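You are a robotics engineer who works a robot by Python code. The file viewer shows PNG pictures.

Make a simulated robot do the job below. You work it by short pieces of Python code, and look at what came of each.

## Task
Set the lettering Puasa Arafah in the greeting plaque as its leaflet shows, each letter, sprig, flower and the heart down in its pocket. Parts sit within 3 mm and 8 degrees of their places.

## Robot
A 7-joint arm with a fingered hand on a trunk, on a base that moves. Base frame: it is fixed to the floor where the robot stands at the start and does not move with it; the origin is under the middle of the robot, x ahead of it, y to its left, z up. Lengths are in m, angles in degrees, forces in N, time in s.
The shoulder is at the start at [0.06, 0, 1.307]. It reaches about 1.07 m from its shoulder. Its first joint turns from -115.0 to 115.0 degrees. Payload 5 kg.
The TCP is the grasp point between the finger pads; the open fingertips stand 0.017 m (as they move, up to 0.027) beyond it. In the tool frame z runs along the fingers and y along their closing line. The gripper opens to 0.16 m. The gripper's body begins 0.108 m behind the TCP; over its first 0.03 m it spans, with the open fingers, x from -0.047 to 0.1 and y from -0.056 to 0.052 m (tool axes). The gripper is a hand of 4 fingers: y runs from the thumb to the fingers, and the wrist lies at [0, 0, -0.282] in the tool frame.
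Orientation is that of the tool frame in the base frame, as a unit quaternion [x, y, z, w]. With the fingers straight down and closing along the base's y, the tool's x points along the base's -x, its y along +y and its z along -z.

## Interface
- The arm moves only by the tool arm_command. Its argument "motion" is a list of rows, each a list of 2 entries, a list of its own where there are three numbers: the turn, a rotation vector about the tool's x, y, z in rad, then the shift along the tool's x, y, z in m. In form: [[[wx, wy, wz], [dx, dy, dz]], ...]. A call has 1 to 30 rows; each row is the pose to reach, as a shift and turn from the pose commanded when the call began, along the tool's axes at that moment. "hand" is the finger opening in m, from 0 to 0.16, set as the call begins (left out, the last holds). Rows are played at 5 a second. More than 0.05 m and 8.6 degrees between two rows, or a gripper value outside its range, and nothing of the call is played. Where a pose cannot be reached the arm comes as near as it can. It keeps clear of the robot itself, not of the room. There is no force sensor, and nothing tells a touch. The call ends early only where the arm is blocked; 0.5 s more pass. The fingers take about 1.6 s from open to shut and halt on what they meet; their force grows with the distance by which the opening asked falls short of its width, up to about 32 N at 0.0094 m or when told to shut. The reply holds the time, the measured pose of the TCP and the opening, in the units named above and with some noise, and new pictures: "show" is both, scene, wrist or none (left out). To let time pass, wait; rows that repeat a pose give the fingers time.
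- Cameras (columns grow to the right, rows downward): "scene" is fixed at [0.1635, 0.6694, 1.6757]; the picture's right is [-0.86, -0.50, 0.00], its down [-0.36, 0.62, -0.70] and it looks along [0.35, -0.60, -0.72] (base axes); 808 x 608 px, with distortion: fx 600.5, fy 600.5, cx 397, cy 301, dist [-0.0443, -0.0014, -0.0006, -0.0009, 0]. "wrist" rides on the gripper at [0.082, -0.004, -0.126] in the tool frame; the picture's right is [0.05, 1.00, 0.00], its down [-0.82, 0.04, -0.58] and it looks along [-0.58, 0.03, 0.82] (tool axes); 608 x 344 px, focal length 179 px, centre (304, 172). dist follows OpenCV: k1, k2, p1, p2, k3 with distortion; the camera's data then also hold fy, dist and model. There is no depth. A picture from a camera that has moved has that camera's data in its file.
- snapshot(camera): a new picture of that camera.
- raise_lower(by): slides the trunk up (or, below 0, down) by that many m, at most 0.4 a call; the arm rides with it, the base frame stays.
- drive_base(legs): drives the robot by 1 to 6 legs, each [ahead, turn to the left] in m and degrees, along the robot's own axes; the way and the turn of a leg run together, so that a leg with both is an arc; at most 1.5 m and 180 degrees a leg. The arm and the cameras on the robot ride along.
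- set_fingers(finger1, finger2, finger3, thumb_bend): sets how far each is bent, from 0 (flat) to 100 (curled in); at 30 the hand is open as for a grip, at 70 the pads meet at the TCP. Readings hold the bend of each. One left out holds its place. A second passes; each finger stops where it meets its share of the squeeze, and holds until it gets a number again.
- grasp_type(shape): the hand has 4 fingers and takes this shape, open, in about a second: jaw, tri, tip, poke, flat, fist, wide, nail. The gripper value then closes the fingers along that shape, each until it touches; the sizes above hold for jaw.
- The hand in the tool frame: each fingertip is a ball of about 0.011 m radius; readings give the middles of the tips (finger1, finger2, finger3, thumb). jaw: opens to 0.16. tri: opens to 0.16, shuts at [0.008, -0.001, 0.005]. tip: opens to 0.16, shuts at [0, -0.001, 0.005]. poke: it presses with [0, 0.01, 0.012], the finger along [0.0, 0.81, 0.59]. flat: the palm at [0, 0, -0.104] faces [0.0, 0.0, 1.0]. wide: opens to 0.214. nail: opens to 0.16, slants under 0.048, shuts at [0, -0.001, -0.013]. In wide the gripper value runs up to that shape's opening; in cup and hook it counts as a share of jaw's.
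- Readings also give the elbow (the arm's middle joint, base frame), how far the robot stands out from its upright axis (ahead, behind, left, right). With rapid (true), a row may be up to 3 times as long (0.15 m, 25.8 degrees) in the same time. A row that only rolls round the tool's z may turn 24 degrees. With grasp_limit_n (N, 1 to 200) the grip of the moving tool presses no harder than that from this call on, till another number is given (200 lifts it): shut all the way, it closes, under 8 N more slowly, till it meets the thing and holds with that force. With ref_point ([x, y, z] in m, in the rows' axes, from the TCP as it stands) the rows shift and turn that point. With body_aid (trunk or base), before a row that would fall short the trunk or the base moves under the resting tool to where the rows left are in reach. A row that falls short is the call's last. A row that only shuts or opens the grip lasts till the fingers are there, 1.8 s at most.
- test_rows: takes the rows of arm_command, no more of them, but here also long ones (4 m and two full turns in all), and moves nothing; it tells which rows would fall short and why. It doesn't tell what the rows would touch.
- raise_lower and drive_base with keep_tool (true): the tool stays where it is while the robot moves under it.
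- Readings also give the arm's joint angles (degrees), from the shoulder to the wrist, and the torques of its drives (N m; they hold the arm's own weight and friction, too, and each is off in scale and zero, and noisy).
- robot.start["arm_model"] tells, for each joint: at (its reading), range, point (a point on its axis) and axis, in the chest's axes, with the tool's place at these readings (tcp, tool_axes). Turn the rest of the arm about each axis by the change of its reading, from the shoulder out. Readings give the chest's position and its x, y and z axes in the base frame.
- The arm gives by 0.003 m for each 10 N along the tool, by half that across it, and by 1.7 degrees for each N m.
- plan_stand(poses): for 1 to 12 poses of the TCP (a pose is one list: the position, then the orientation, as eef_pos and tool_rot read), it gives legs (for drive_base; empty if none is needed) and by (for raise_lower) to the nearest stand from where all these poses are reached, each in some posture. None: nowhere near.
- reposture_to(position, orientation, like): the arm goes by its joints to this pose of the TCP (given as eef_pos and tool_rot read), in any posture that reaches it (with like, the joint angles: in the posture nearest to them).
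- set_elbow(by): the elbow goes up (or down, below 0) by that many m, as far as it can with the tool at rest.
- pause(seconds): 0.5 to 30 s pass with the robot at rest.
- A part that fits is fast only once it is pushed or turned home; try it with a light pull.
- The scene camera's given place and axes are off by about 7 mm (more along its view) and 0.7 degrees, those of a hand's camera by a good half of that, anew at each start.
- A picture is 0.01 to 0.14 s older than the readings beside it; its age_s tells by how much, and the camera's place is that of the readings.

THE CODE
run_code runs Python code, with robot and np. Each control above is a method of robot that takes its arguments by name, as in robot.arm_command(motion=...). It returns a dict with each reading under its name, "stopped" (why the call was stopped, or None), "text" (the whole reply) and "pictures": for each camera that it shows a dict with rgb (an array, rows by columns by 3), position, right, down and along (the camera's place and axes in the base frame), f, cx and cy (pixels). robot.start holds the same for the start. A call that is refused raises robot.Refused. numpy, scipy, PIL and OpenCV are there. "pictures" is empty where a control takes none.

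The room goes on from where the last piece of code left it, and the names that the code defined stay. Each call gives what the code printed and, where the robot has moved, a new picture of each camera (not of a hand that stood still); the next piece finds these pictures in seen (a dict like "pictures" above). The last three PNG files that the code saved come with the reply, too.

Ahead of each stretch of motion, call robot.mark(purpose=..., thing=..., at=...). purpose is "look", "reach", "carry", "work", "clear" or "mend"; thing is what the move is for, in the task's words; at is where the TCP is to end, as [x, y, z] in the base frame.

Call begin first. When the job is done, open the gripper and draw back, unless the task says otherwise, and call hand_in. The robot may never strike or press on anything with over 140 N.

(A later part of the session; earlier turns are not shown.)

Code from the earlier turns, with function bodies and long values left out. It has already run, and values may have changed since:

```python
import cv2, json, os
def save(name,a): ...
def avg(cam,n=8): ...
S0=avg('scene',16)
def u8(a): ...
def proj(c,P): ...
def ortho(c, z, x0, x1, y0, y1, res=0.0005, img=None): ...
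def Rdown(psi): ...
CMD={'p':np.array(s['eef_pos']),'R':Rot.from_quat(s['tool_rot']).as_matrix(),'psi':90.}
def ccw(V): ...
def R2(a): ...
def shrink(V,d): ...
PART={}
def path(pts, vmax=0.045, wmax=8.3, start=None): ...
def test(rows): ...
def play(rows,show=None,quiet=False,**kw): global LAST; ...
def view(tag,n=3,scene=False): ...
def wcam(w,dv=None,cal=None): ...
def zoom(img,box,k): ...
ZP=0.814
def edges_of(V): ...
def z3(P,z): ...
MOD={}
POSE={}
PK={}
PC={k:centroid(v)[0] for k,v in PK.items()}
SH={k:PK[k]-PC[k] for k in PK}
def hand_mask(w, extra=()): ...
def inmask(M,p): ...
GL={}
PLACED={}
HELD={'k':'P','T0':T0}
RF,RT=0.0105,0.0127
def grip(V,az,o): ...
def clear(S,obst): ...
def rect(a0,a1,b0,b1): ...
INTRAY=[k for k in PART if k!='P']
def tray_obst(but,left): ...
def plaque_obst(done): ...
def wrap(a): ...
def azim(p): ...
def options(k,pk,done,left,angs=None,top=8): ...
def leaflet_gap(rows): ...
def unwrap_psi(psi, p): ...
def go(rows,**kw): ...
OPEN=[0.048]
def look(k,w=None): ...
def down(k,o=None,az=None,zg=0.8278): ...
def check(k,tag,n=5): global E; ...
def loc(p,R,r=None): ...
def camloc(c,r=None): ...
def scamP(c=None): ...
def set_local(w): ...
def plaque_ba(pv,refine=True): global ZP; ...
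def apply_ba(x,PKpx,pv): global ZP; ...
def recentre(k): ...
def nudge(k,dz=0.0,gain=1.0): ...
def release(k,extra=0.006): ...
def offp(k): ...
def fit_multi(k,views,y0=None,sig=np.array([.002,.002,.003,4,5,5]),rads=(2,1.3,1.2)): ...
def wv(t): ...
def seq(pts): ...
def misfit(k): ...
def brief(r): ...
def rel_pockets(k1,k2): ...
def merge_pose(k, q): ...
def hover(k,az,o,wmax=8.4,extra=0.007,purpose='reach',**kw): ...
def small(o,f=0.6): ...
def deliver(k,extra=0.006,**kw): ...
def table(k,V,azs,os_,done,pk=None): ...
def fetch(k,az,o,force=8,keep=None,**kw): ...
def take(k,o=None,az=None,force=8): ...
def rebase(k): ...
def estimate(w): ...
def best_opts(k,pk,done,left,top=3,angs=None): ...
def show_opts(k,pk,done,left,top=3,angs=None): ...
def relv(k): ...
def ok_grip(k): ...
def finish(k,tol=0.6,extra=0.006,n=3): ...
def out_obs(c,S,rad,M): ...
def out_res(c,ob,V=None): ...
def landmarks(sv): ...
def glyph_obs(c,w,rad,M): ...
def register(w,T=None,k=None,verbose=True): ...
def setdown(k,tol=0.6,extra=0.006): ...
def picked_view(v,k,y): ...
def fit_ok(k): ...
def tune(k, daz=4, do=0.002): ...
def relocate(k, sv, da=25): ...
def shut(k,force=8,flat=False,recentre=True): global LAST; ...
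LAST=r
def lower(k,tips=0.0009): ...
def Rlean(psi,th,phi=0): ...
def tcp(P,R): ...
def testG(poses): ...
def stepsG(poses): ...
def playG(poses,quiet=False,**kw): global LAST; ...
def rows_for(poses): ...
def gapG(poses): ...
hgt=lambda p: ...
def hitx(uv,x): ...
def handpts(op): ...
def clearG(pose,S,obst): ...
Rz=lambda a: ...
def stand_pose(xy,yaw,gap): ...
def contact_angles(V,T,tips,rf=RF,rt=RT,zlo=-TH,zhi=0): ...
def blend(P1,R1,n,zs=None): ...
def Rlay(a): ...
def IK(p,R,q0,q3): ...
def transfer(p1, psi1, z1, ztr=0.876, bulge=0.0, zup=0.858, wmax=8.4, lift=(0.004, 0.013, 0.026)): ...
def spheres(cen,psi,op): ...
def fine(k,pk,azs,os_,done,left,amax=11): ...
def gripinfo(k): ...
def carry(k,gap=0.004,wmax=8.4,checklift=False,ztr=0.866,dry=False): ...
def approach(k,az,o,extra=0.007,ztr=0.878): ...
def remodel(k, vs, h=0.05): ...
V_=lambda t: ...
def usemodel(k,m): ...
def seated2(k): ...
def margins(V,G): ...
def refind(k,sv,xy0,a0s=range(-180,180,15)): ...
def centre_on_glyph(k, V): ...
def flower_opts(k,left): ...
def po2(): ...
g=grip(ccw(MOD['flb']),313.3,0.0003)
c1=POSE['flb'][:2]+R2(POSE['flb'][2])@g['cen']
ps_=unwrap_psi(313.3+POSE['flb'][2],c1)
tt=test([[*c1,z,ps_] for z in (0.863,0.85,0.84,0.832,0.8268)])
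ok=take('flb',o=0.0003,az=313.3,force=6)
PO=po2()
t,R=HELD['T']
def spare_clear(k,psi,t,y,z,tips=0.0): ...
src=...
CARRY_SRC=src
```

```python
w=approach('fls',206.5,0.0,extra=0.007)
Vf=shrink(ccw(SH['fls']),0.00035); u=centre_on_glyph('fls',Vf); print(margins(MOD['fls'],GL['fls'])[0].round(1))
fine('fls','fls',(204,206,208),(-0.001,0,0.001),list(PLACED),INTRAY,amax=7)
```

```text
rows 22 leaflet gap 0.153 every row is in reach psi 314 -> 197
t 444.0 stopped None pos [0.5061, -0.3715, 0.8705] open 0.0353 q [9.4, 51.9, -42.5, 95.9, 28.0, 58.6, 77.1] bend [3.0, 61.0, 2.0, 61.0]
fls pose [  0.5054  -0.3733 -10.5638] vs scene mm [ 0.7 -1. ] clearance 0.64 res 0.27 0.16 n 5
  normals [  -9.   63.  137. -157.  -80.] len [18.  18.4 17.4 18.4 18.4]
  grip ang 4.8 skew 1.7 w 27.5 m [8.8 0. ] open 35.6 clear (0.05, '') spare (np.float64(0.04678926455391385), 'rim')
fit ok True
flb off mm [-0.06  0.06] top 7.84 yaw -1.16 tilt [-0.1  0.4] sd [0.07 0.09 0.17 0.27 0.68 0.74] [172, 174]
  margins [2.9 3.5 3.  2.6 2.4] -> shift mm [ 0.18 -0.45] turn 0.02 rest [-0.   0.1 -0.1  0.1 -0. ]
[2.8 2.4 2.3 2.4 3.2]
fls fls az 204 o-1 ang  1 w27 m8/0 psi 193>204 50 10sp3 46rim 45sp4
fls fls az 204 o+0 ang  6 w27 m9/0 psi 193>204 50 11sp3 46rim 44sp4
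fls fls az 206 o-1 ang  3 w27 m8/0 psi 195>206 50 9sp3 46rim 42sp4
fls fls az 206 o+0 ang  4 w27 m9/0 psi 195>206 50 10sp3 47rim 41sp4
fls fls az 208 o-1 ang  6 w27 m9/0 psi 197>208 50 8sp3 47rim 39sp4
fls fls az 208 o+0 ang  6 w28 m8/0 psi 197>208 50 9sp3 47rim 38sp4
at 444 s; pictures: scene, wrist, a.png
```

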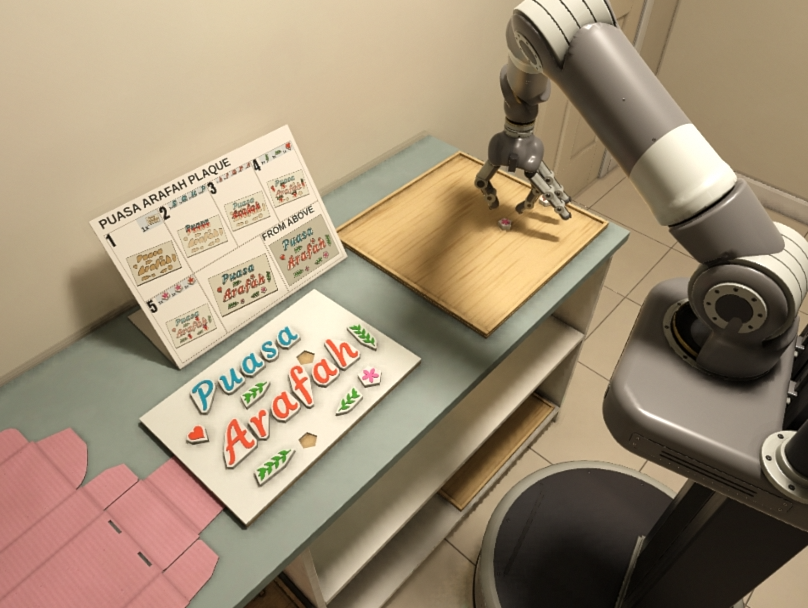

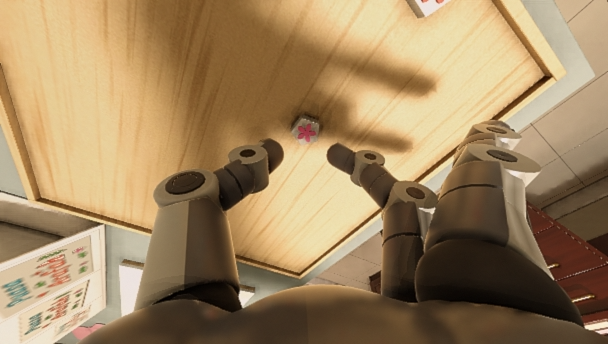

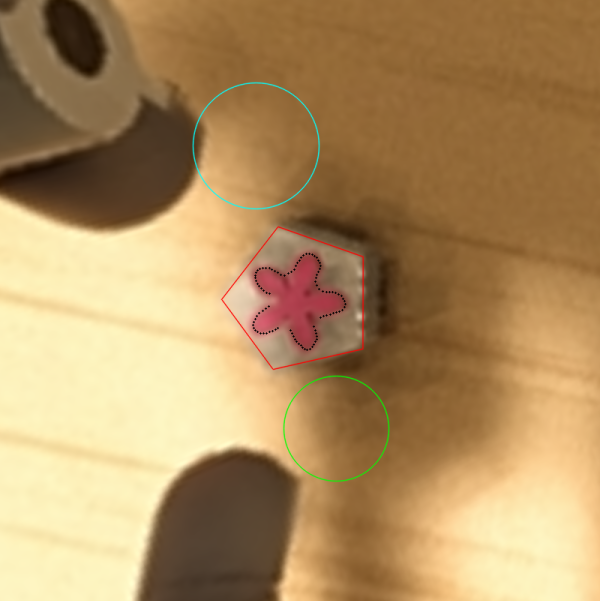

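```python
def petal_frame(k,apply=True):
    P,N=GL[k]; V=shrink(ccw(SH[k]),0.00035); t_,n_,L_=edges_of(V); ph0=np.degrees(np.angle(np.exp(5j*np.arctan2(n_[:,1],n_[:,0])).sum()))/5
    c_=centre_on_glyph(k,V)[:2]*-1; D=P-c_; r_=np.linalg.norm(D,axis=1); a_=np.arctan2(D[:,1],D[:,0]); m=r_>0.7*r_.max()
    ph=np.degrees(np.angle((r_[m]**2*np.exp(5j*a_[m])).sum()))/5; da=(ph-ph0+36)%72-36; print('  centre mm',(c_*1e3).round(2),'petals vs sides',round(da,2))
    if apply:
        q=POSE[k]; POSE[k]=np.r_[q[:2]+R2(q[2])@c_,q[2]+da]; GL[k]=(D@R2(da),N@R2(da)); MOD[k]=V
petal_frame('flb',apply=False); petal_frame('fls'); print(POSE['fls'],margins(MOD['fls'],GL['fls'])[0].round(1))
fine('fls','fls',(205,206,207),(-0.0005,0,0.0005),list(PLACED),INTRAY,amax=7)
down.__defaults__=(None,None,0.8270)
ok=take('fls',o=0.0,az=206.5,force=5); print(ok, LAST['eef_pos'],LAST['bend'])
if ok: gripinfo('fls')
```

```text
margins [2.9 2.9 2.7 2.5 2.4] -> shift mm [ 0.   -0.28] turn 0.0 rest [ 0.1 -0.1  0.   0.1 -0.1]
  centre mm [-0.    0.28] petals vs sides 0.65
  margins [2.9 3.5 3.  2.6 2.4] -> shift mm [ 0.18 -0.45] turn 0.02 rest [-0.   0.1 -0.1  0.1 -0. ]
  centre mm [-0.18  0.45] petals vs sides 0.1
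[  0.5053025   -0.3728616  -10.46287361] [2.8 3.  2.8 2.9 2.9]
fls fls az 205 o-0 ang  2 w28 m8/0 psi 194>205 50 10sp3 46rim 43sp4
fls fls az 205 o+0 ang  3 w28 m9/0 psi 194>205 50 10sp3 46rim 43sp4
fls fls az 205 o+0 ang  6 w28 m9/0 psi 194>205 50 11sp3 46rim 43sp4
fls fls az 206 o-0 ang  2 w28 m9/0 psi 195>206 50 9sp3 46rim 42sp4
fls fls az 206 o+0 ang  1 w28 m9/0 psi 195>206 50 10sp3 46rim 41sp4
fls fls az 206 o+0 ang  5 w28 m9/0 psi 195>206 50 10sp3 47rim 41sp4
fls fls az 207 o-0 ang  3 w28 m9/0 psi 196>207 50 9sp3 47rim 40sp4
fls fls az 207 o+0 ang  1 w28 m9/0 psi 196>207 50 9sp3 47rim 40sp4
fls fls az 207 o+0 ang  3 w28 m9/0 psi 196>207 50 10sp3 47rim 40sp4
  grip ang 0.6 w 28.5 m [9.3 0. ]
t 445.5 stopped None pos [0.5068, -0.3728, 0.8261] open 0.0353 q [11.1, 56.2, -40.0, 95.1, 32.2, 54.8, 76.9] bend [3.0, 61.0, 2.0, 61.0]
  at grip in tool mm [-0.31  1.48  5.45] yaw 63.89 tilt(x,y) [-0.03  0.13] moved mm [-0.28 -0.12 -0.02] 0.73 res 0.15 1.0
  pinch now: ang 3.2 skew 0.9 m [9.4 0. ], off-centre -0.1 mm
t 446.8 stopped None pos [0.5068, -0.3729, 0.8261] open 0.0243 q [11.2, 56.1, -40.0, 95.1, 32.3, 54.7, 76.9] bend [12.0, 64.0, 11.0, 63.0]
  shut: width 28.5 reads 0.0243 tips [-0.0002, 0.0223, 0.0071] [-0.0004, -0.0262, 0.0042] 
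   d mm [-0.02 -0.62 -0.01] deg [0.3  1.   0.24] sd [0.19 0.06 0.3  0.86 1.39 0.5 ] res 0.19 ok 0.99
True [0.5068, -0.3729, 0.8261] [12.0, 64.0, 11.0, 63.0]
d mm [ 0.16 -0.65 -0.33] deg [1.14 1.15 0.46] sd [0.9  0.09 1.53 1.57 1.41 0.61] res 0.19 ok 0.99 
 ang  3.0 dz -1.5 pen  1.7 m  9.2 | ang  1.3 dz  0.4 pen  1.5 m  0.0
at 447 s; pictures: scene, wrist, b.png
```

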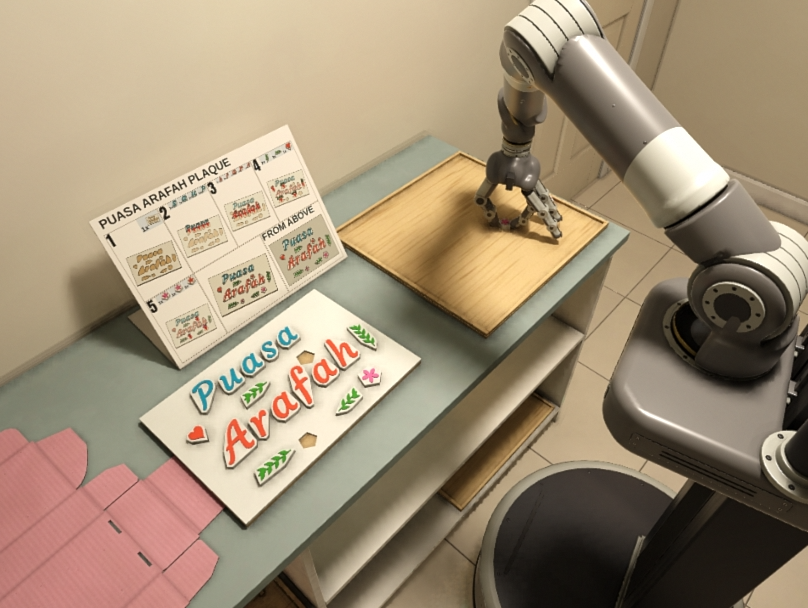

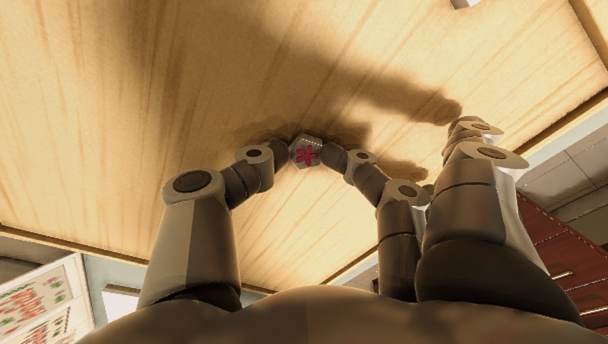

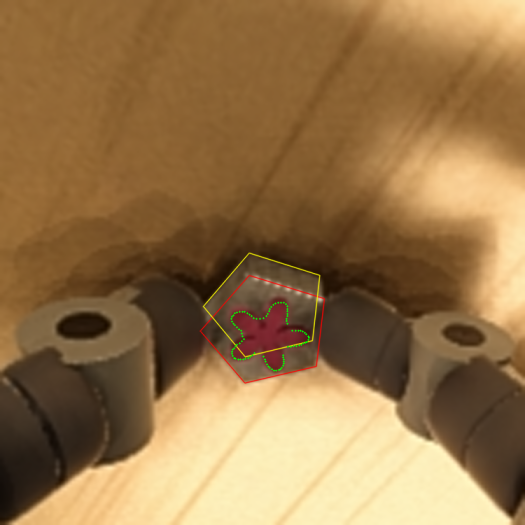

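```python
rebase('fls'); deliver('fls',extra=0.005,ztr=0.860,b0=-0.04)
if 'fls' in PLACED: seated2('fls')
```

```text
rebased 109 of 99 d mm [-0.03 -0.62 -0.  ] deg [0.   0.   0.21] sd [0.07 0.06 0.01 0.01 0.01 0.45] res 0.18 ok 0.99
rows 28 bulge -0.04 1 leaflet gap 0.151 every row is in reach psi 196 -> 206
t 452.8 stopped None pos [0.5558, 0.305, 0.836] open 0.0241 q [-60.8, 55.2, -41.0, 95.7, 32.4, 55.5, 137.3] bend [14.0, 64.0, 22.0, 63.0]
  reg [(19, 0.13), (113, 0.16), (815, 0.4)] tcp-cmd [ 0.51  1.47 -1.  ]
  held d mm [ 0.1  -0.15  0.01] deg [-0.19 -2.04  0.14] sd [0.19 0.06 0.3  0.87 1.34 0.49] res 0.16 ok 1.00
  off mm [-0.19  1.4 ] yaw 0.11 tilt [1.7 0.9] bottom 4.58 tips 5.02
  off mm [-0.65 -0.37] yaw -0.29 tilt [2.1 0.8] bottom 0.93 tips 1.37
  misfit 0.79
  off mm [-0.46 -0.48] yaw -0.28 tilt [1.8 0.7] bottom 0.91 tips 1.36
  misfit 0.67
  off mm [ 0.14 -0.29] yaw 0.58 tilt [1.8 1.1] bottom 0.96 tips 1.39
  misfit 0.4
t 456.1 stopped None pos [0.5562, 0.303, 0.8331] open 0.0359 q [-60.5, 55.6, -40.7, 95.4, 32.5, 55.4, 136.9] bend [14.0, 62.0, 22.0, 60.0]
  seated? off mm [ 0.26 -0.01] top over plaque 8.25 yaw 1.17 tilt [1.3 1.4] sd [0.46 0.75 1.55 0.58 1.5  1.57] 0.16 0.99
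_adj [-0.18  0.25] top 11.15 [0.7 3.  2.3] 0.2
_set [-1.    0.11] top 11.13 [-0.3  3.4  1.6] 0.22
_rel [0.02 0.32] top 7.55 [1.7 1.4 5.3] 0.19
at 456 s; pictures: scene, wrist, a.png
```

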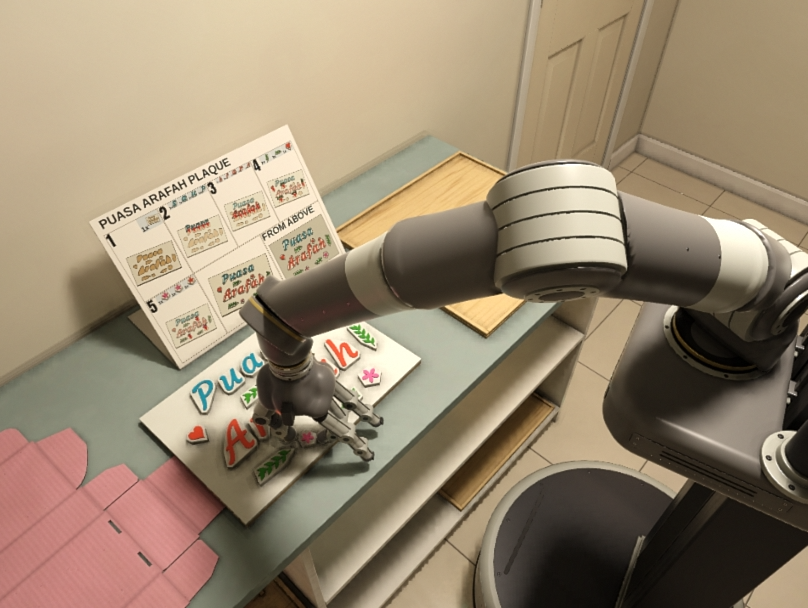

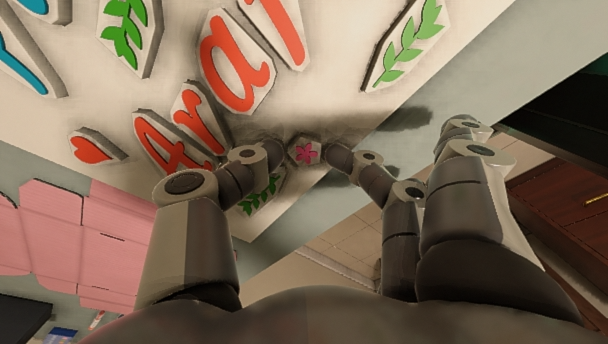

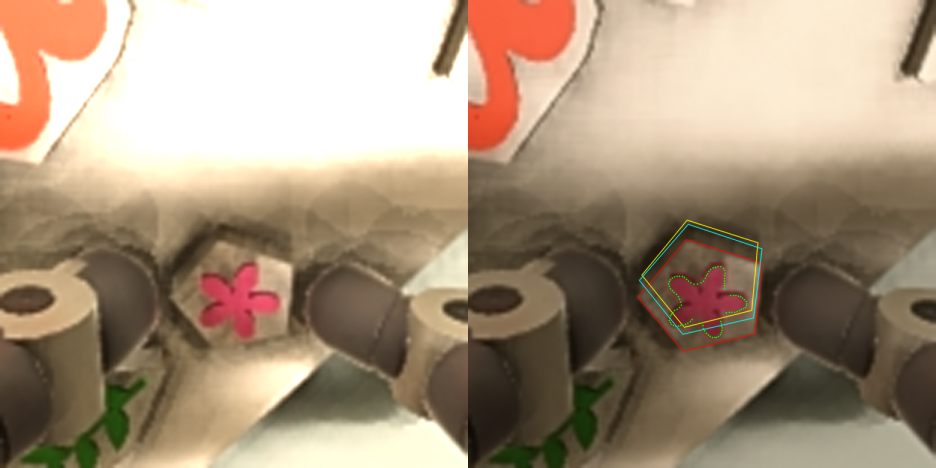

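```python
PART['flr'][2]=-134.6+72
fine('flr','flr',(238,239),(0,0.0005,0.001),list(PLACED),INTRAY,amax=8)
w=approach('flr',238.7,0.0005,extra=0.007)
print(margins(MOD['flr'],GL['flr'])[0].round(1)); petal_frame('flr',apply=False)
```

```text
flr flr az 238 o+0 ang  6 w32 m0/9 psi 175>238 8rim -1h 7rim -2sp2
flr flr az 238 o+0 ang  5 w32 m0/8 psi 175>238 7rim -1h 8rim -2sp2
flr flr az 238 o+1 ang  6 w32 m0/7 psi 175>238 7rim -1h 8rim -2sp2
flr flr az 239 o+0 ang  4 w32 m0/9 psi 176>239 7rim -1h 9rim -3sp2
flr flr az 239 o+0 ang  4 w32 m0/8 psi 176>239 7rim -1h 9rim -3sp2
flr flr az 239 o+1 ang  5 w32 m0/8 psi 176>239 7rim -1h 9rim -3sp2
rows 26 leaflet gap 0.209 every row is in reach psi 207 -> 176
t 462.3 stopped None pos [0.4567, -0.5048, 0.8716] open 0.0385 q [23.2, 60.2, -46.4, 81.9, 28.6, 68.8, 84.3] bend [2.0, 60.0, 2.0, 60.0]
flr pose [  0.4564  -0.5066 -62.2369] vs scene mm [-0.5 -2. ] clearance 0.67 res 0.15 0.13 n 5
  normals [ -83.  -10.   63.  132. -155.] len [20.7 20.3 19.7 20.1 19.7]
  grip ang 6.8 skew 2.1 w 31.0 m [0.  7.8] open 38.7 clear (np.float64(0.0049138688338795315), 'rim') spare (np.float64(0.010936415593864218), 'rim')
fit ok True
fls off mm [0.11 0.26] top 7.72 yaw 1.13 tilt [1.9 1.8] sd [0.07 0.08 0.14 0.48 1.42 1.39] [98, 99]
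[2.9 3.2 2.3 1.7 2.8]
  margins [2.9 3.3 3.5 2.7 2.2] -> shift mm [ 0.38 -0.45] turn -0.01 rest [ 0.1 -0.1  0.1 -0.  -0.1]
  centre mm [-0.38  0.45] petals vs sides -1.12
at 462 s; pictures: scene, wrist, a.png
```

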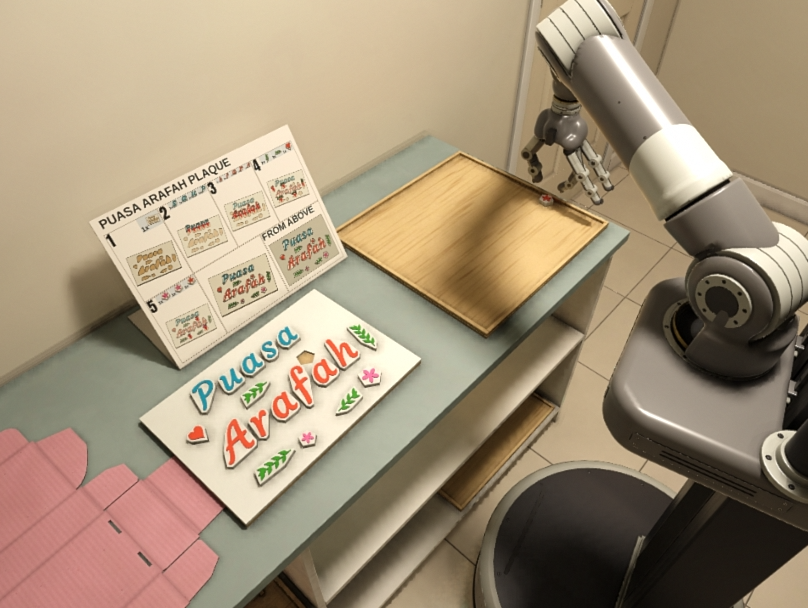

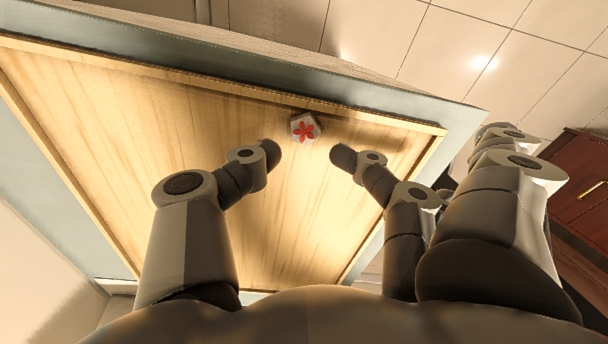

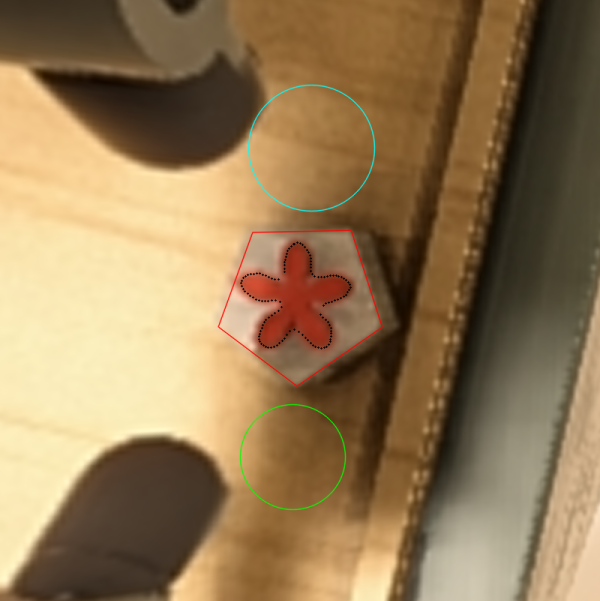

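```python
petal_frame('flr'); PO=po2(); V=MOD['flr']
for az in (236,237,238,239,240):
    for o_ in (0,0.0005,0.001):
        g=grip(V,az,o_); S2,_=spheres(PC['flr']+g['cen'],az,g['w']+0.002); t=Rdown(az).T@np.r_[-g['cen'],0]
        print(az,o_,'ang %.1f'%g['ang'],' '.join('%.1f%s'%(c[0]*1e3,c[1]) for c in (clear(S2[0::2],PO),clear(S2[1::2],PO))),'|',' / '.join(' '.join('%.1f%s'%(c[0]*1e3,c[1]) for c in spare_clear('flr',az,t,y,z)) for y,z in ((0.1025,0.001),(0.106,-0.0015),(0.110,-0.004))))
```

```text
margins [2.9 3.3 3.5 2.7 2.2] -> shift mm [ 0.38 -0.45] turn -0.01 rest [ 0.1 -0.1  0.1 -0.  -0.1]
  centre mm [-0.38  0.45] petals vs sides -1.12
236 0 ang 9.8 0.9h 2.9f | -2.2sp2* 2.1sp2 / 0.1sp2* 2.7sp2 / 2.6sp2* 3.6sp2*
236 0.0005 ang 6.5 0.9h 3.3f | -2.0sp2* 1.9sp2 / 0.2sp2* 2.5sp2 / 2.8sp2* 3.4sp2*
236 0.001 ang 7.4 0.8h 3.8f | -1.8sp2* 1.7sp2 / 0.4sp2* 2.4sp2 / 3.0sp2* 3.3sp2*
237 0 ang 8.0 0.9h 2.4f | -1.3sp2* 1.1sp2 / 0.8sp2* 2.1sp2 / 3.3sp2* 2.9sp2*
237 0.0005 ang 5.7 0.8h 2.9f | -1.0sp2* 1.0sp2 / 1.1sp2* 2.0sp2* / 3.5sp2* 2.8sp2*
237 0.001 ang 6.6 0.7h 3.3f | -0.7sp2 0.8sp2 / 1.3sp2* 1.8sp2* / 3.8sp2* 2.6sp2*
238 0 ang 6.1 0.8h 2.0f | -0.5sp2 0.4sp2 / 1.8sp2* 1.2sp2* / 4.2sp2* 2.4sp2*
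238 0.0005 ang 4.8 0.7h 2.4f | -0.4sp2 0.2sp2 / 2.1sp2 1.1sp2* / 4.5sp2* 2.3sp2*
238 0.001 ang 5.7 0.7h 2.9f | -0.2sp2 0.1sp2 / 2.2sp2 0.9sp2* / 4.7sp2 2.2sp2*
239 0 ang 4.3 0.7h 1.5f | 0.1sp2 -0.3sp2 / 2.5sp2 0.5sp2* / 5.0sp2 2.1sp2*
239 0.0005 ang 4.0 0.7h 2.0f | 0.3sp2 -0.4sp2 / 2.7sp2 0.3sp2* / 5.2sp2 2.0sp2*
239 0.001 ang 4.9 0.6h 2.4f | 0.6sp2 -0.5sp2* / 3.0sp2 0.2sp2* / 5.4sp2 2.0sp2*
240 0 ang 2.5 0.7h 1.1f | 1.0sp2 -1.1sp2* / 3.4sp2 -0.1sp2* / 5.8sp2 2.0sp2*
240 0.0005 ang 3.1 0.6h 1.5f | 1.3sp2 -1.2sp2* / 3.6sp2 -0.2sp2* / 6.0sp2 2.0sp2*
240 0.001 ang 4.8 0.6h 2.0f | 1.6sp2 -1.3sp2* / 3.9sp2 -0.2sp2* / 6.3sp2 2.0sp2*
at 462 s; pictures: none, as the robot has not moved
```

```python
down.__defaults__=(None,None,0.8270)
ok=take('flr',o=0.0005,az=238.4,force=3.5); print(ok, LAST['eef_pos'],LAST['bend'])
if ok: gripinfo('flr')
```

```text
grip ang 4.5 w 31.6 m [0.  8.2]
t 463.7 stopped None pos [0.4538, -0.5068, 0.8265] open 0.0386 q [24.6, 64.2, -44.6, 81.1, 32.4, 65.1, 85.1] bend [2.0, 60.0, 2.0, 60.0]
  at grip in tool mm [-1.29 -2.83  5.28] yaw 31.24 tilt(x,y) [-0.03 -0.05] moved mm [ 0.26 -0.01  0.02] -0.17 res 0.24 0.99
  pinch now: ang 5.6 skew 2.2 m [0.  7.5], off-centre -1.2 mm
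t 465.0 stopped None pos [0.454, -0.5066, 0.8265] open 0.0272 q [24.6, 64.2, -44.6, 81.1, 32.4, 65.1, 85.1] bend [12.0, 63.0, 10.0, 63.0]
  shut: width 31.6 reads 0.0272 tips [0.0001, 0.0245, 0.0065] [0.0002, -0.0261, 0.0032] 
   d mm [ 0.01 -0.66 -0.01] deg [ 0.32 -0.66  0.94] sd [0.18 0.05 0.29 0.8  1.24 0.41] res 0.18 ok 1.00
True [0.454, -0.5066, 0.8265] [12.0, 63.0, 10.0, 63.0]
d mm [ 0.13 -0.68 -0.21] deg [ 0.99 -0.68  1.13] sd [0.73 0.06 1.24 1.26 1.28 0.49] res 0.18 ok 1.00 
 ang  6.9 dz -1.0 pen  1.1 m  0.0 | ang  8.2 dz  1.5 pen  3.1 m  8.2
at 465 s; pictures: scene, wrist, b.png
```

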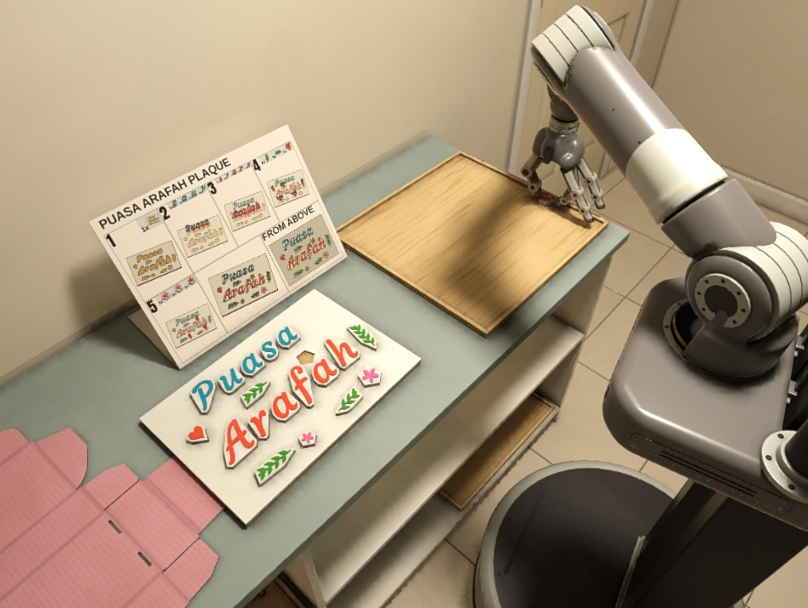

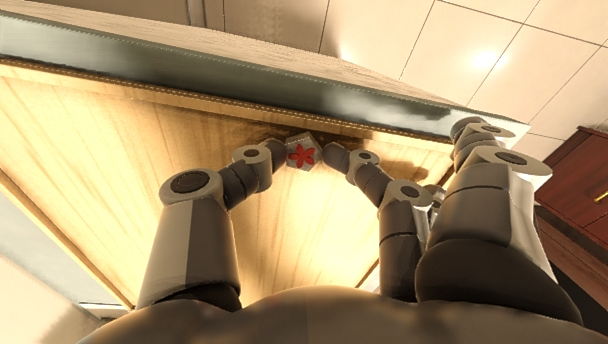

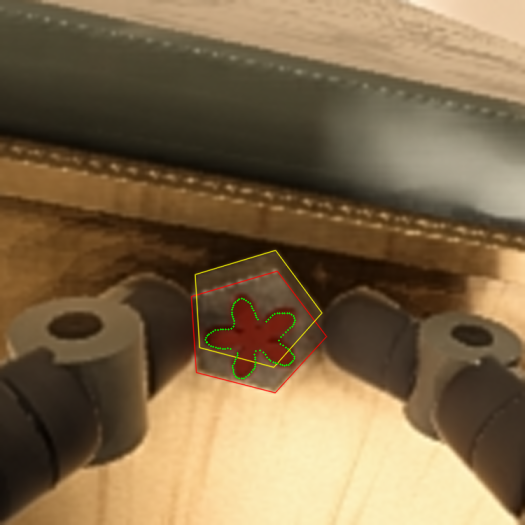

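```python
rebase('flr'); deliver('flr',extra=0.003,ztr=0.860)
if 'flr' in PLACED: seated2('flr')
print(LAST['bend'])
```

```text
rebased 129 of 130 d mm [ 0.01 -0.66 -0.  ] deg [ 0.   -0.    0.88] sd [0.06 0.05 0.01 0.01 0.01 0.35] res 0.20 ok 1.00
rows 29 bulge 0.0 1 leaflet gap 0.124 every row is in reach psi 175 -> 240
t 471.1 stopped None pos [0.6629, 0.1637, 0.8352] open 0.0275 q [-37.3, 56.6, -33.1, 85.9, 22.3, 56.8, 95.9] bend [16.0, 64.0, 13.0, 63.0]
  reg [(11, 0.14), (150, 0.11), (1416, 0.42)] tcp-cmd [ 0.09  0.87 -0.35]
  held d mm [ 0.07 -0.25  0.02] deg [-0.66 -0.76 -0.09] sd [0.18 0.05 0.3  0.78 1.13 0.4 ] res 0.14 ok 0.98
  off mm [-0.59  0.49] yaw 0.22 tilt [-0.6  0.8] bottom 4.3 tips 4.63
  off mm [ 0.12 -0.02] yaw -0.22 tilt [-0.4  1.3] bottom 1.46 tips 1.79
  misfit 0.16
t 473.1 stopped None pos [0.662, 0.1643, 0.8324] open 0.0342 q [-37.2, 57.0, -33.1, 85.8, 22.6, 56.6, 96.3] bend [16.0, 62.0, 13.0, 61.0]
  seated? off mm [-0.48  0.56] top over plaque 6.98 yaw -0.55 tilt [2.  1.8] sd [0.65 0.36 1.32 0.5  1.4  1.34] 0.21 0.99
_set [-0.18  0.34] top 12.38 [ 0.2 -1.3  2.4] 0.14
_rel [-0.54  0.55] top 6.92 [-0.6  1.6  1.7] 0.11
[16.0, 62.0, 13.0, 61.0]
at 473 s; pictures: scene, wrist, a.png
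```

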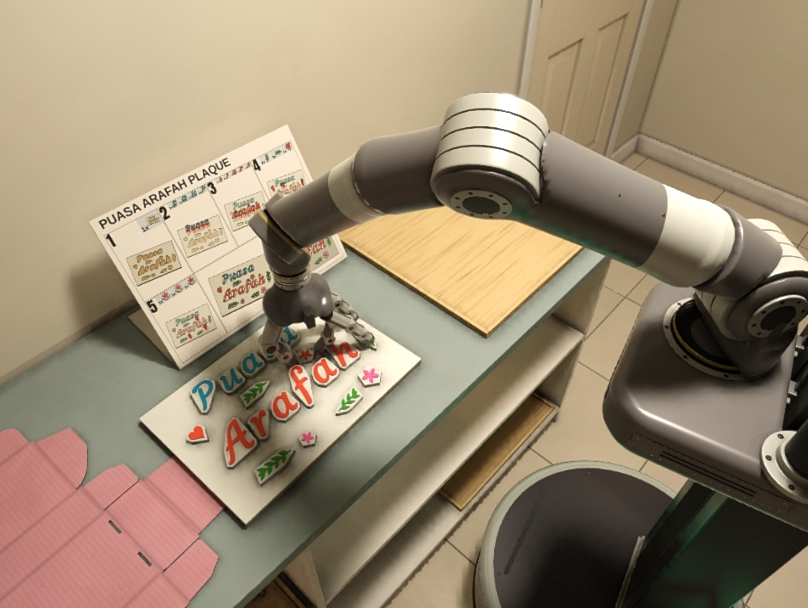

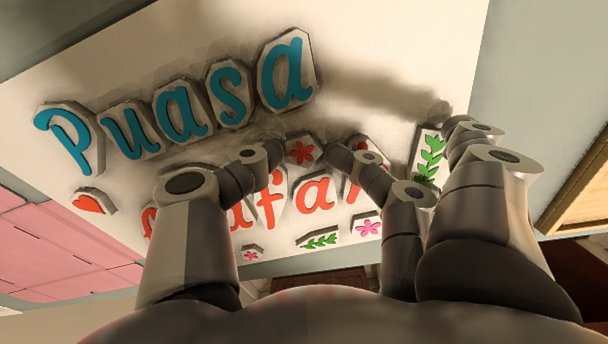

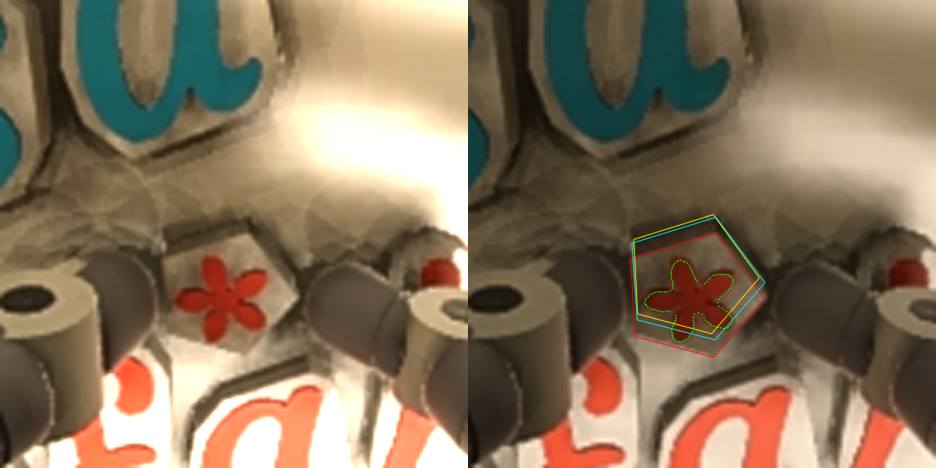

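```python
p0=CMD['p'].copy(); ps=CMD['psi']; pend=np.array([0.52,-0.06,0.99])
robot.mark(purpose='clear',thing='greeting plaque',at=pend.tolist())
r1=[[p0[0],p0[1],p0[2]+dz,ps] for dz in (0.004,0.013,0.028,0.05)]
r2=path([[p0[0]-0.03,p0[1]-0.03,0.925,ps],[*pend,ps]],start=r1[-1])
print(test(np.vstack([r1,r2])),leaflet_gap(np.vstack([r1,r2])),len(r2))
r=play(r1,quiet=True); assert not r['stopped']
OPEN[0]=0.10; r=play(r2,hand=OPEN[0]); assert not r['stopped']
sv=avg('scene',10); wf=view('final',n=6)
for k in PLACED: fit_multi(k,[relv(k),(scamP(sv),sv,None)])
b=(0.47,0.85,0.0,0.48); o=u8(ortho(scamP(sv),ZP+0.009,*b,0.0004)).copy(); save('a.png',o)
save('b.png',zoom(sv['rgb'],(80,115,430,530),2.5))
```

```text
every row is in reach 0.12420767448706868 9
t 476.7 stopped None pos [0.5208, -0.0602, 0.9909] open 0.0982 q [-31.7, 24.4, -45.9, 116.9, 8.8, 56.0, 78.0] bend [1.0, 45.0, 2.0, 46.0]
P off mm [-0.59  0.61] top 8.46 yaw 0.0 tilt [-0.2 -0.7] sd [0.18 0.09 0.38 0.12 0.45 0.43] [353, 354]
a2 off mm [0.42 0.38] top 8.19 yaw 0.66 tilt [ 0.3 -1.4] sd [0.06 0.03 0.12 0.19 0.45 0.33] [306, 306]
u off mm [-0.3  -0.09] top 7.79 yaw 0.47 tilt [0.  1.4] sd [0.04 0.06 0.1  0.18 0.35 0.41] [295, 293]
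a1 off mm [ 0.26 -0.19] top 7.93 yaw -0.5 tilt [-0.3  0.7] sd [0.04 0.06 0.12 0.22 0.38 0.45] [288, 291]
s off mm [0.19 0.14] top 8.02 yaw 0.87 tilt [ 0.8 -0.1] sd [0.06 0.06 0.12 0.35 0.63 0.6 ] [227, 227]
r off mm [-0.28  0.56] top 7.83 yaw 0.66 tilt [-1.2  0. ] sd [0.15 0.06 0.3  0.15 0.61 0.6 ] [205, 206]
A off mm [-0.55  0.33] top 8.43 yaw 0.37 tilt [ 0.7 -0.1] sd [0.08 0.09 0.18 0.05 0.27 0.21] [500, 501]
f off mm [-0.16 -0.09] top 7.88 yaw 0.41 tilt [ 0.1 -0.1] sd [0.04 0.04 0.1  0.05 0.54 0.42] [394, 394]
h off mm [-0.36  0.31] top 7.8 yaw -0.62 tilt [ 0.1 -0.4] sd [0.06 0.03 0.12 0.07 0.34 0.24] [378, 379]
a3 off mm [-0.21 -0.18] top 7.92 yaw -0.27 tilt [ 0.5 -0.1] sd [0.04 0.05 0.09 0.16 0.28 0.34] [349, 358]
a4 off mm [-0.08 -0.44] top 7.94 yaw 0.04 tilt [-0.5  0.4] sd [0.04 0.05 0.09 0.16 0.26 0.33] [359, 361]
sp1 off mm [ 0.18 -0.36] top 7.49 yaw 0.2 tilt [-0.4  0.4] sd [0.16 0.07 0.29 0.38 0.7  0.93] [249, 248]
sp3 off mm [0.1  0.15] top 7.99 yaw 0.1 tilt [0.9 0.2] sd [0.04 0.05 0.11 0.11 0.3  0.83] [325, 327]
sp2 off mm [0.02 0.17] top 7.79 yaw 0.34 tilt [-0.3  0.3] sd [0.07 0.04 0.09 0.12 0.68 0.29] [340, 335]
sp4 off mm [-0.34 -0.19] top 7.75 yaw 0.93 tilt [0.  2.3] sd [0.04 0.07 0.11 0.16 0.34 0.95] [249, 252]
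heart off mm [0.44 0.21] top 7.67 yaw -1.48 tilt [ 0.3 -0.8] sd [0.18 0.05 0.32 0.44 1.   1.28] [129, 129]
flb off mm [-0.09  0.01] top 7.74 yaw -1.15 tilt [-0.1  0.2] sd [0.07 0.09 0.17 0.27 0.69 0.73] [172, 173]
fls off mm [0.11 0.26] top 7.72 yaw 1.15 tilt [1.8 1.7] sd [0.07 0.08 0.14 0.48 1.41 1.38] [99, 99]
flr off mm [-0.01  0.33] top 7.89 yaw -0.4 tilt [1.1 1.3] sd [0.08 0.06 0.14 0.43 1.19 1.19] [129, 129]
at 477 s; pictures: scene, wrist, a.png, b.png
```

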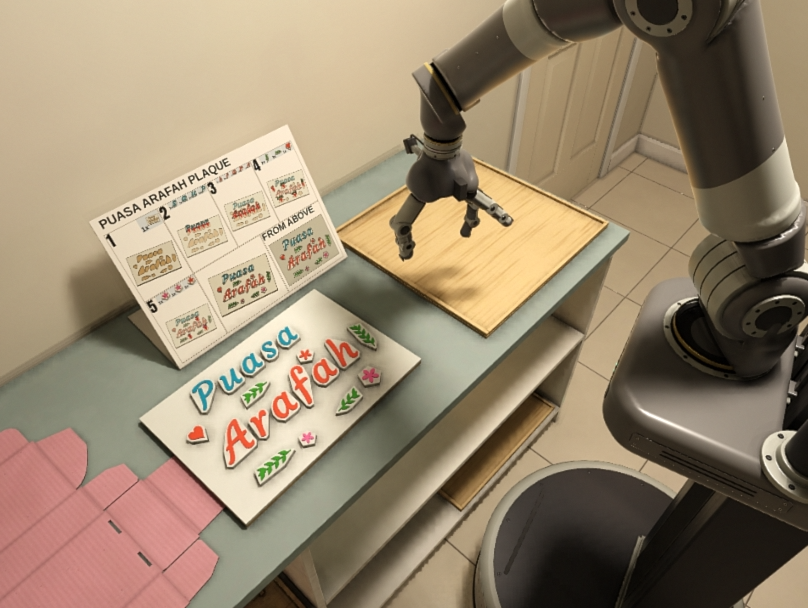

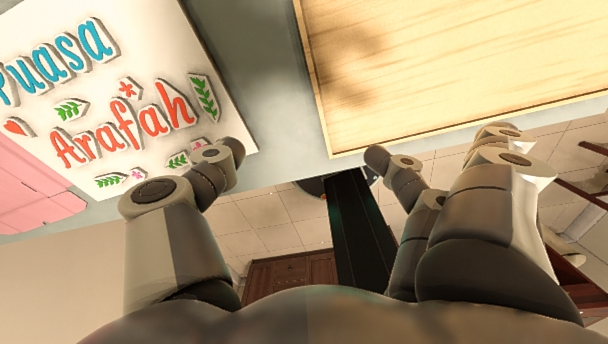

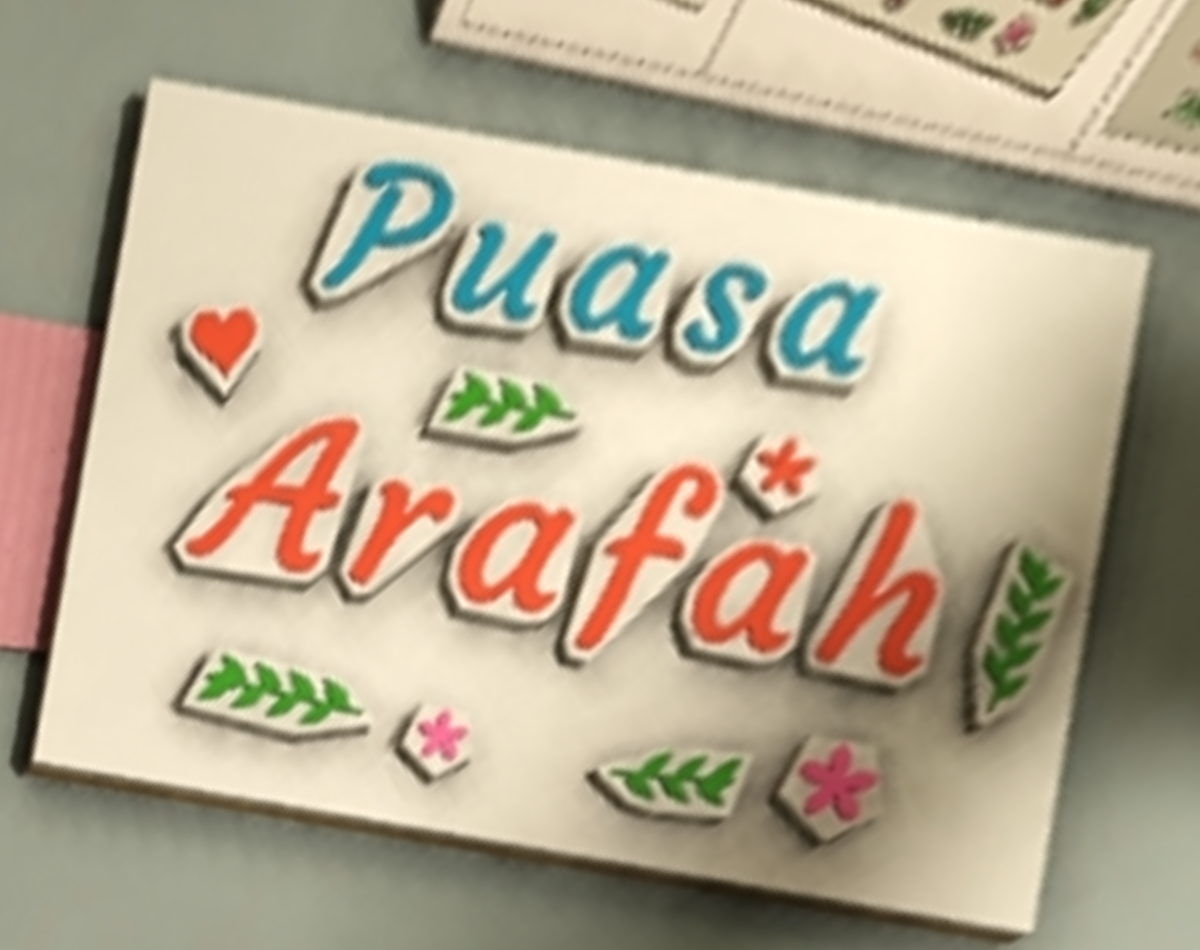

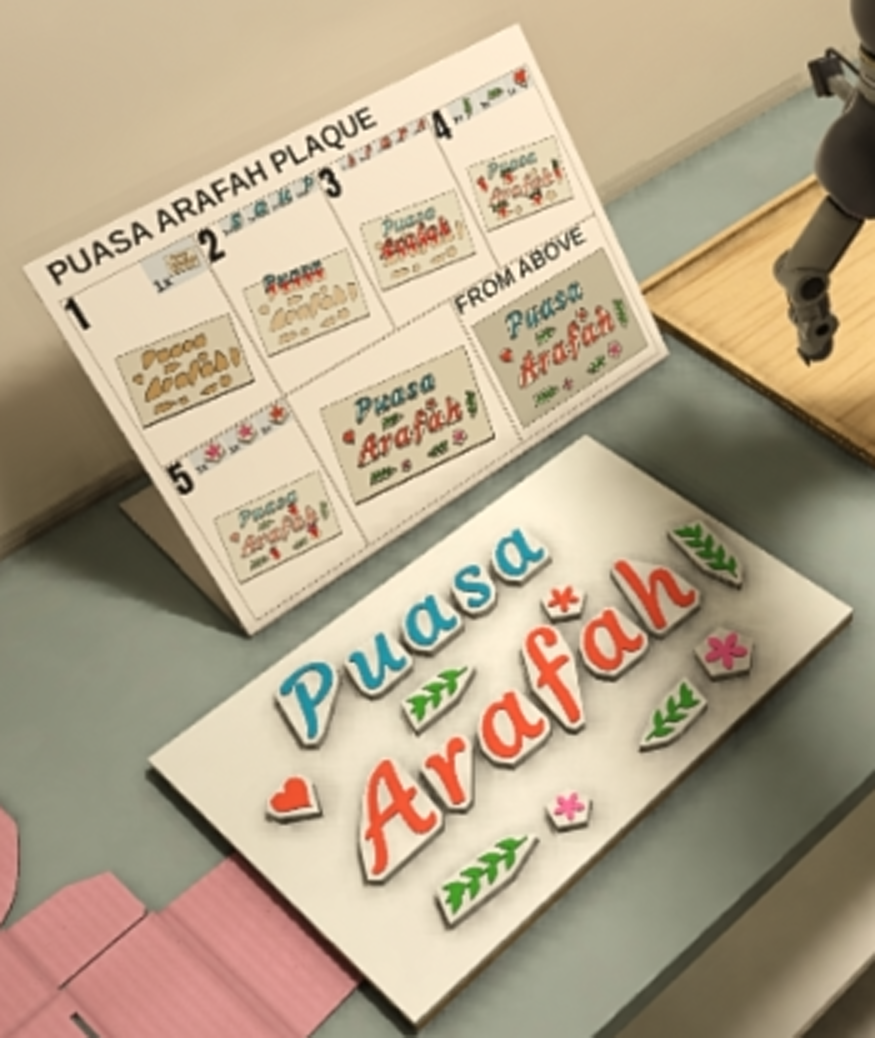

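```python
register(wf); M=hand_mask(wf); cw=wcam(wf)
for k in PLACED:
    uv=proj(cw,z3(PK[k],ZP+0.008)); vis=(uv[:,0]>4).all() and (uv[:,1]>4).all() and not inmask(M,uv).any()
    if vis: fit_multi(k,[(cw,wf,M),(scamP(sv),sv,None)])
    else:
        print('(scene only)',end=' '); fit_multi(k,[(scamP(sv),sv,None)],sig=np.array([.0005,.0005,.004,4,5,5]))
A=cv2.cvtColor(u8(S0['rgb']),cv2.COLOR_RGB2GRAY); B=cv2.cvtColor(u8(sv['rgb']),cv2.COLOR_RGB2GRAY)
for nm,(x,y) in dict(tray_near=(487,330),tray_right=(603,224),leaflet_top=(95,222),leaflet_foot=(180,364),plaque_left=(143,420),plaque_near=(246,520),cardboard=(120,525)).items():
    r_=cv2.matchTemplate(B[y-20:y+21,x-20:x+21],A[y-12:y+13,x-12:x+13],cv2.TM_CCOEFF_NORMED); _,mx,_,lc=cv2.minMaxLoc(r_); print(nm,'shift px',np.array(lc)-8,round(mx,3))
```

```text
(scene only) P off mm [0.18 0.27] top 7.69 yaw 0.16 tilt [ 1.2 -0.5] sd [0.43 0.26 0.63 0.27 0.8  0.69] [353]
a2 off mm [0.34 0.45] top 7.96 yaw 0.84 tilt [-0.   0.6] sd [0.06 0.07 0.09 0.34 0.37 0.37] [302, 306]
(scene only) u off mm [-0.14 -0.13] top 7.56 yaw -0.0 tilt [0.6 2.9] sd [0.41 0.29 0.63 0.39 0.97 0.79] [294]
a1 off mm [ 0.39 -0.1 ] top 7.86 yaw -0.29 tilt [ 0.3 -0.1] sd [0.07 0.08 0.08 0.39 0.36 0.33] [285, 291]
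s off mm [0.44 0.2 ] top 7.96 yaw 0.45 tilt [ 0.  -0.2] sd [0.08 0.08 0.1  0.54 0.63 0.53] [227, 227]
r off mm [-0.44  0.68] top 7.9 yaw 0.71 tilt [-0.4  0.2] sd [0.1  0.08 0.1  0.28 0.66 0.59] [203, 206]
A off mm [-0.22  0.11] top 7.98 yaw 0.22 tilt [-0.2  0.2] sd [0.06 0.06 0.06 0.13 0.23 0.21] [498, 501]
f off mm [-0.17 -0.02] top 7.92 yaw 0.44 tilt [-0.6  0.4] sd [0.07 0.06 0.07 0.12 0.56 0.4 ] [394, 394]
h off mm [-0.32  0.47] top 7.73 yaw -0.57 tilt [-0.1 -0. ] sd [0.07 0.06 0.08 0.14 0.42 0.25] [380, 378]
a3 off mm [-0.16 -0.13] top 7.89 yaw -0.18 tilt [0.1 0.5] sd [0.07 0.07 0.08 0.28 0.33 0.34] [356, 358]
a4 off mm [-0.05 -0.46] top 7.85 yaw -0.2 tilt [-0.2  0.3] sd [0.07 0.07 0.08 0.28 0.36 0.4 ] [358, 361]
sp1 off mm [ 0.1  -0.21] top 7.76 yaw 0.18 tilt [-0.4 -0.2] sd [0.09 0.1  0.1  0.35 0.39 0.98] [237, 247]
sp3 off mm [0.4  0.38] top 7.71 yaw -0.19 tilt [-0.7 -1.9] sd [0.09 0.09 0.11 0.27 0.44 1.26] [287, 327]
sp2 off mm [0.17 0.41] top 7.75 yaw 0.15 tilt [-0.5 -0.1] sd [0.07 0.07 0.12 0.21 1.26 0.5 ] [340, 337]
(scene only) sp4 off mm [-0.25 -0.2 ] top 7.69 yaw 0.34 tilt [-0.5  1.6] sd [0.32 0.39 0.72 0.56 0.95 2.1 ] [252]
(scene only) heart off mm [0.2  0.33] top 8.17 yaw -1.05 tilt [ 0.2 -1.2] sd [0.44 0.25 0.71 1.25 1.98 2.29] [129]
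(scene only) flb off mm [-0. -0.] top 7.51 yaw -2.04 tilt [0.3 0.9] sd [0.3  0.41 0.67 0.81 1.56 1.59] [173]
(scene only) fls off mm [0.21 0.23] top 7.56 yaw 0.52 tilt [1.4 3.2] sd [0.37 0.35 0.81 1.3  2.7  2.72] [99]
flr off mm [0.03 0.39] top 7.84 yaw -0.09 tilt [-1.6  0.5] sd [0.1  0.12 0.14 0.69 1.3  1.12] [121, 129]
tray_near shift px [0 0] 0.998
tray_right shift px [0 0] 0.97
leaflet_top shift px [0 0] 1.0
leaflet_foot shift px [0 0] 1.0
plaque_left shift px [0 0] 0.999
plaque_near shift px [0 0] 0.999
cardboard shift px [0 0] 0.999
at 477 s; pictures: none, as the robot has not moved
```

Request:
hand_in()

```text
Handed in.
```

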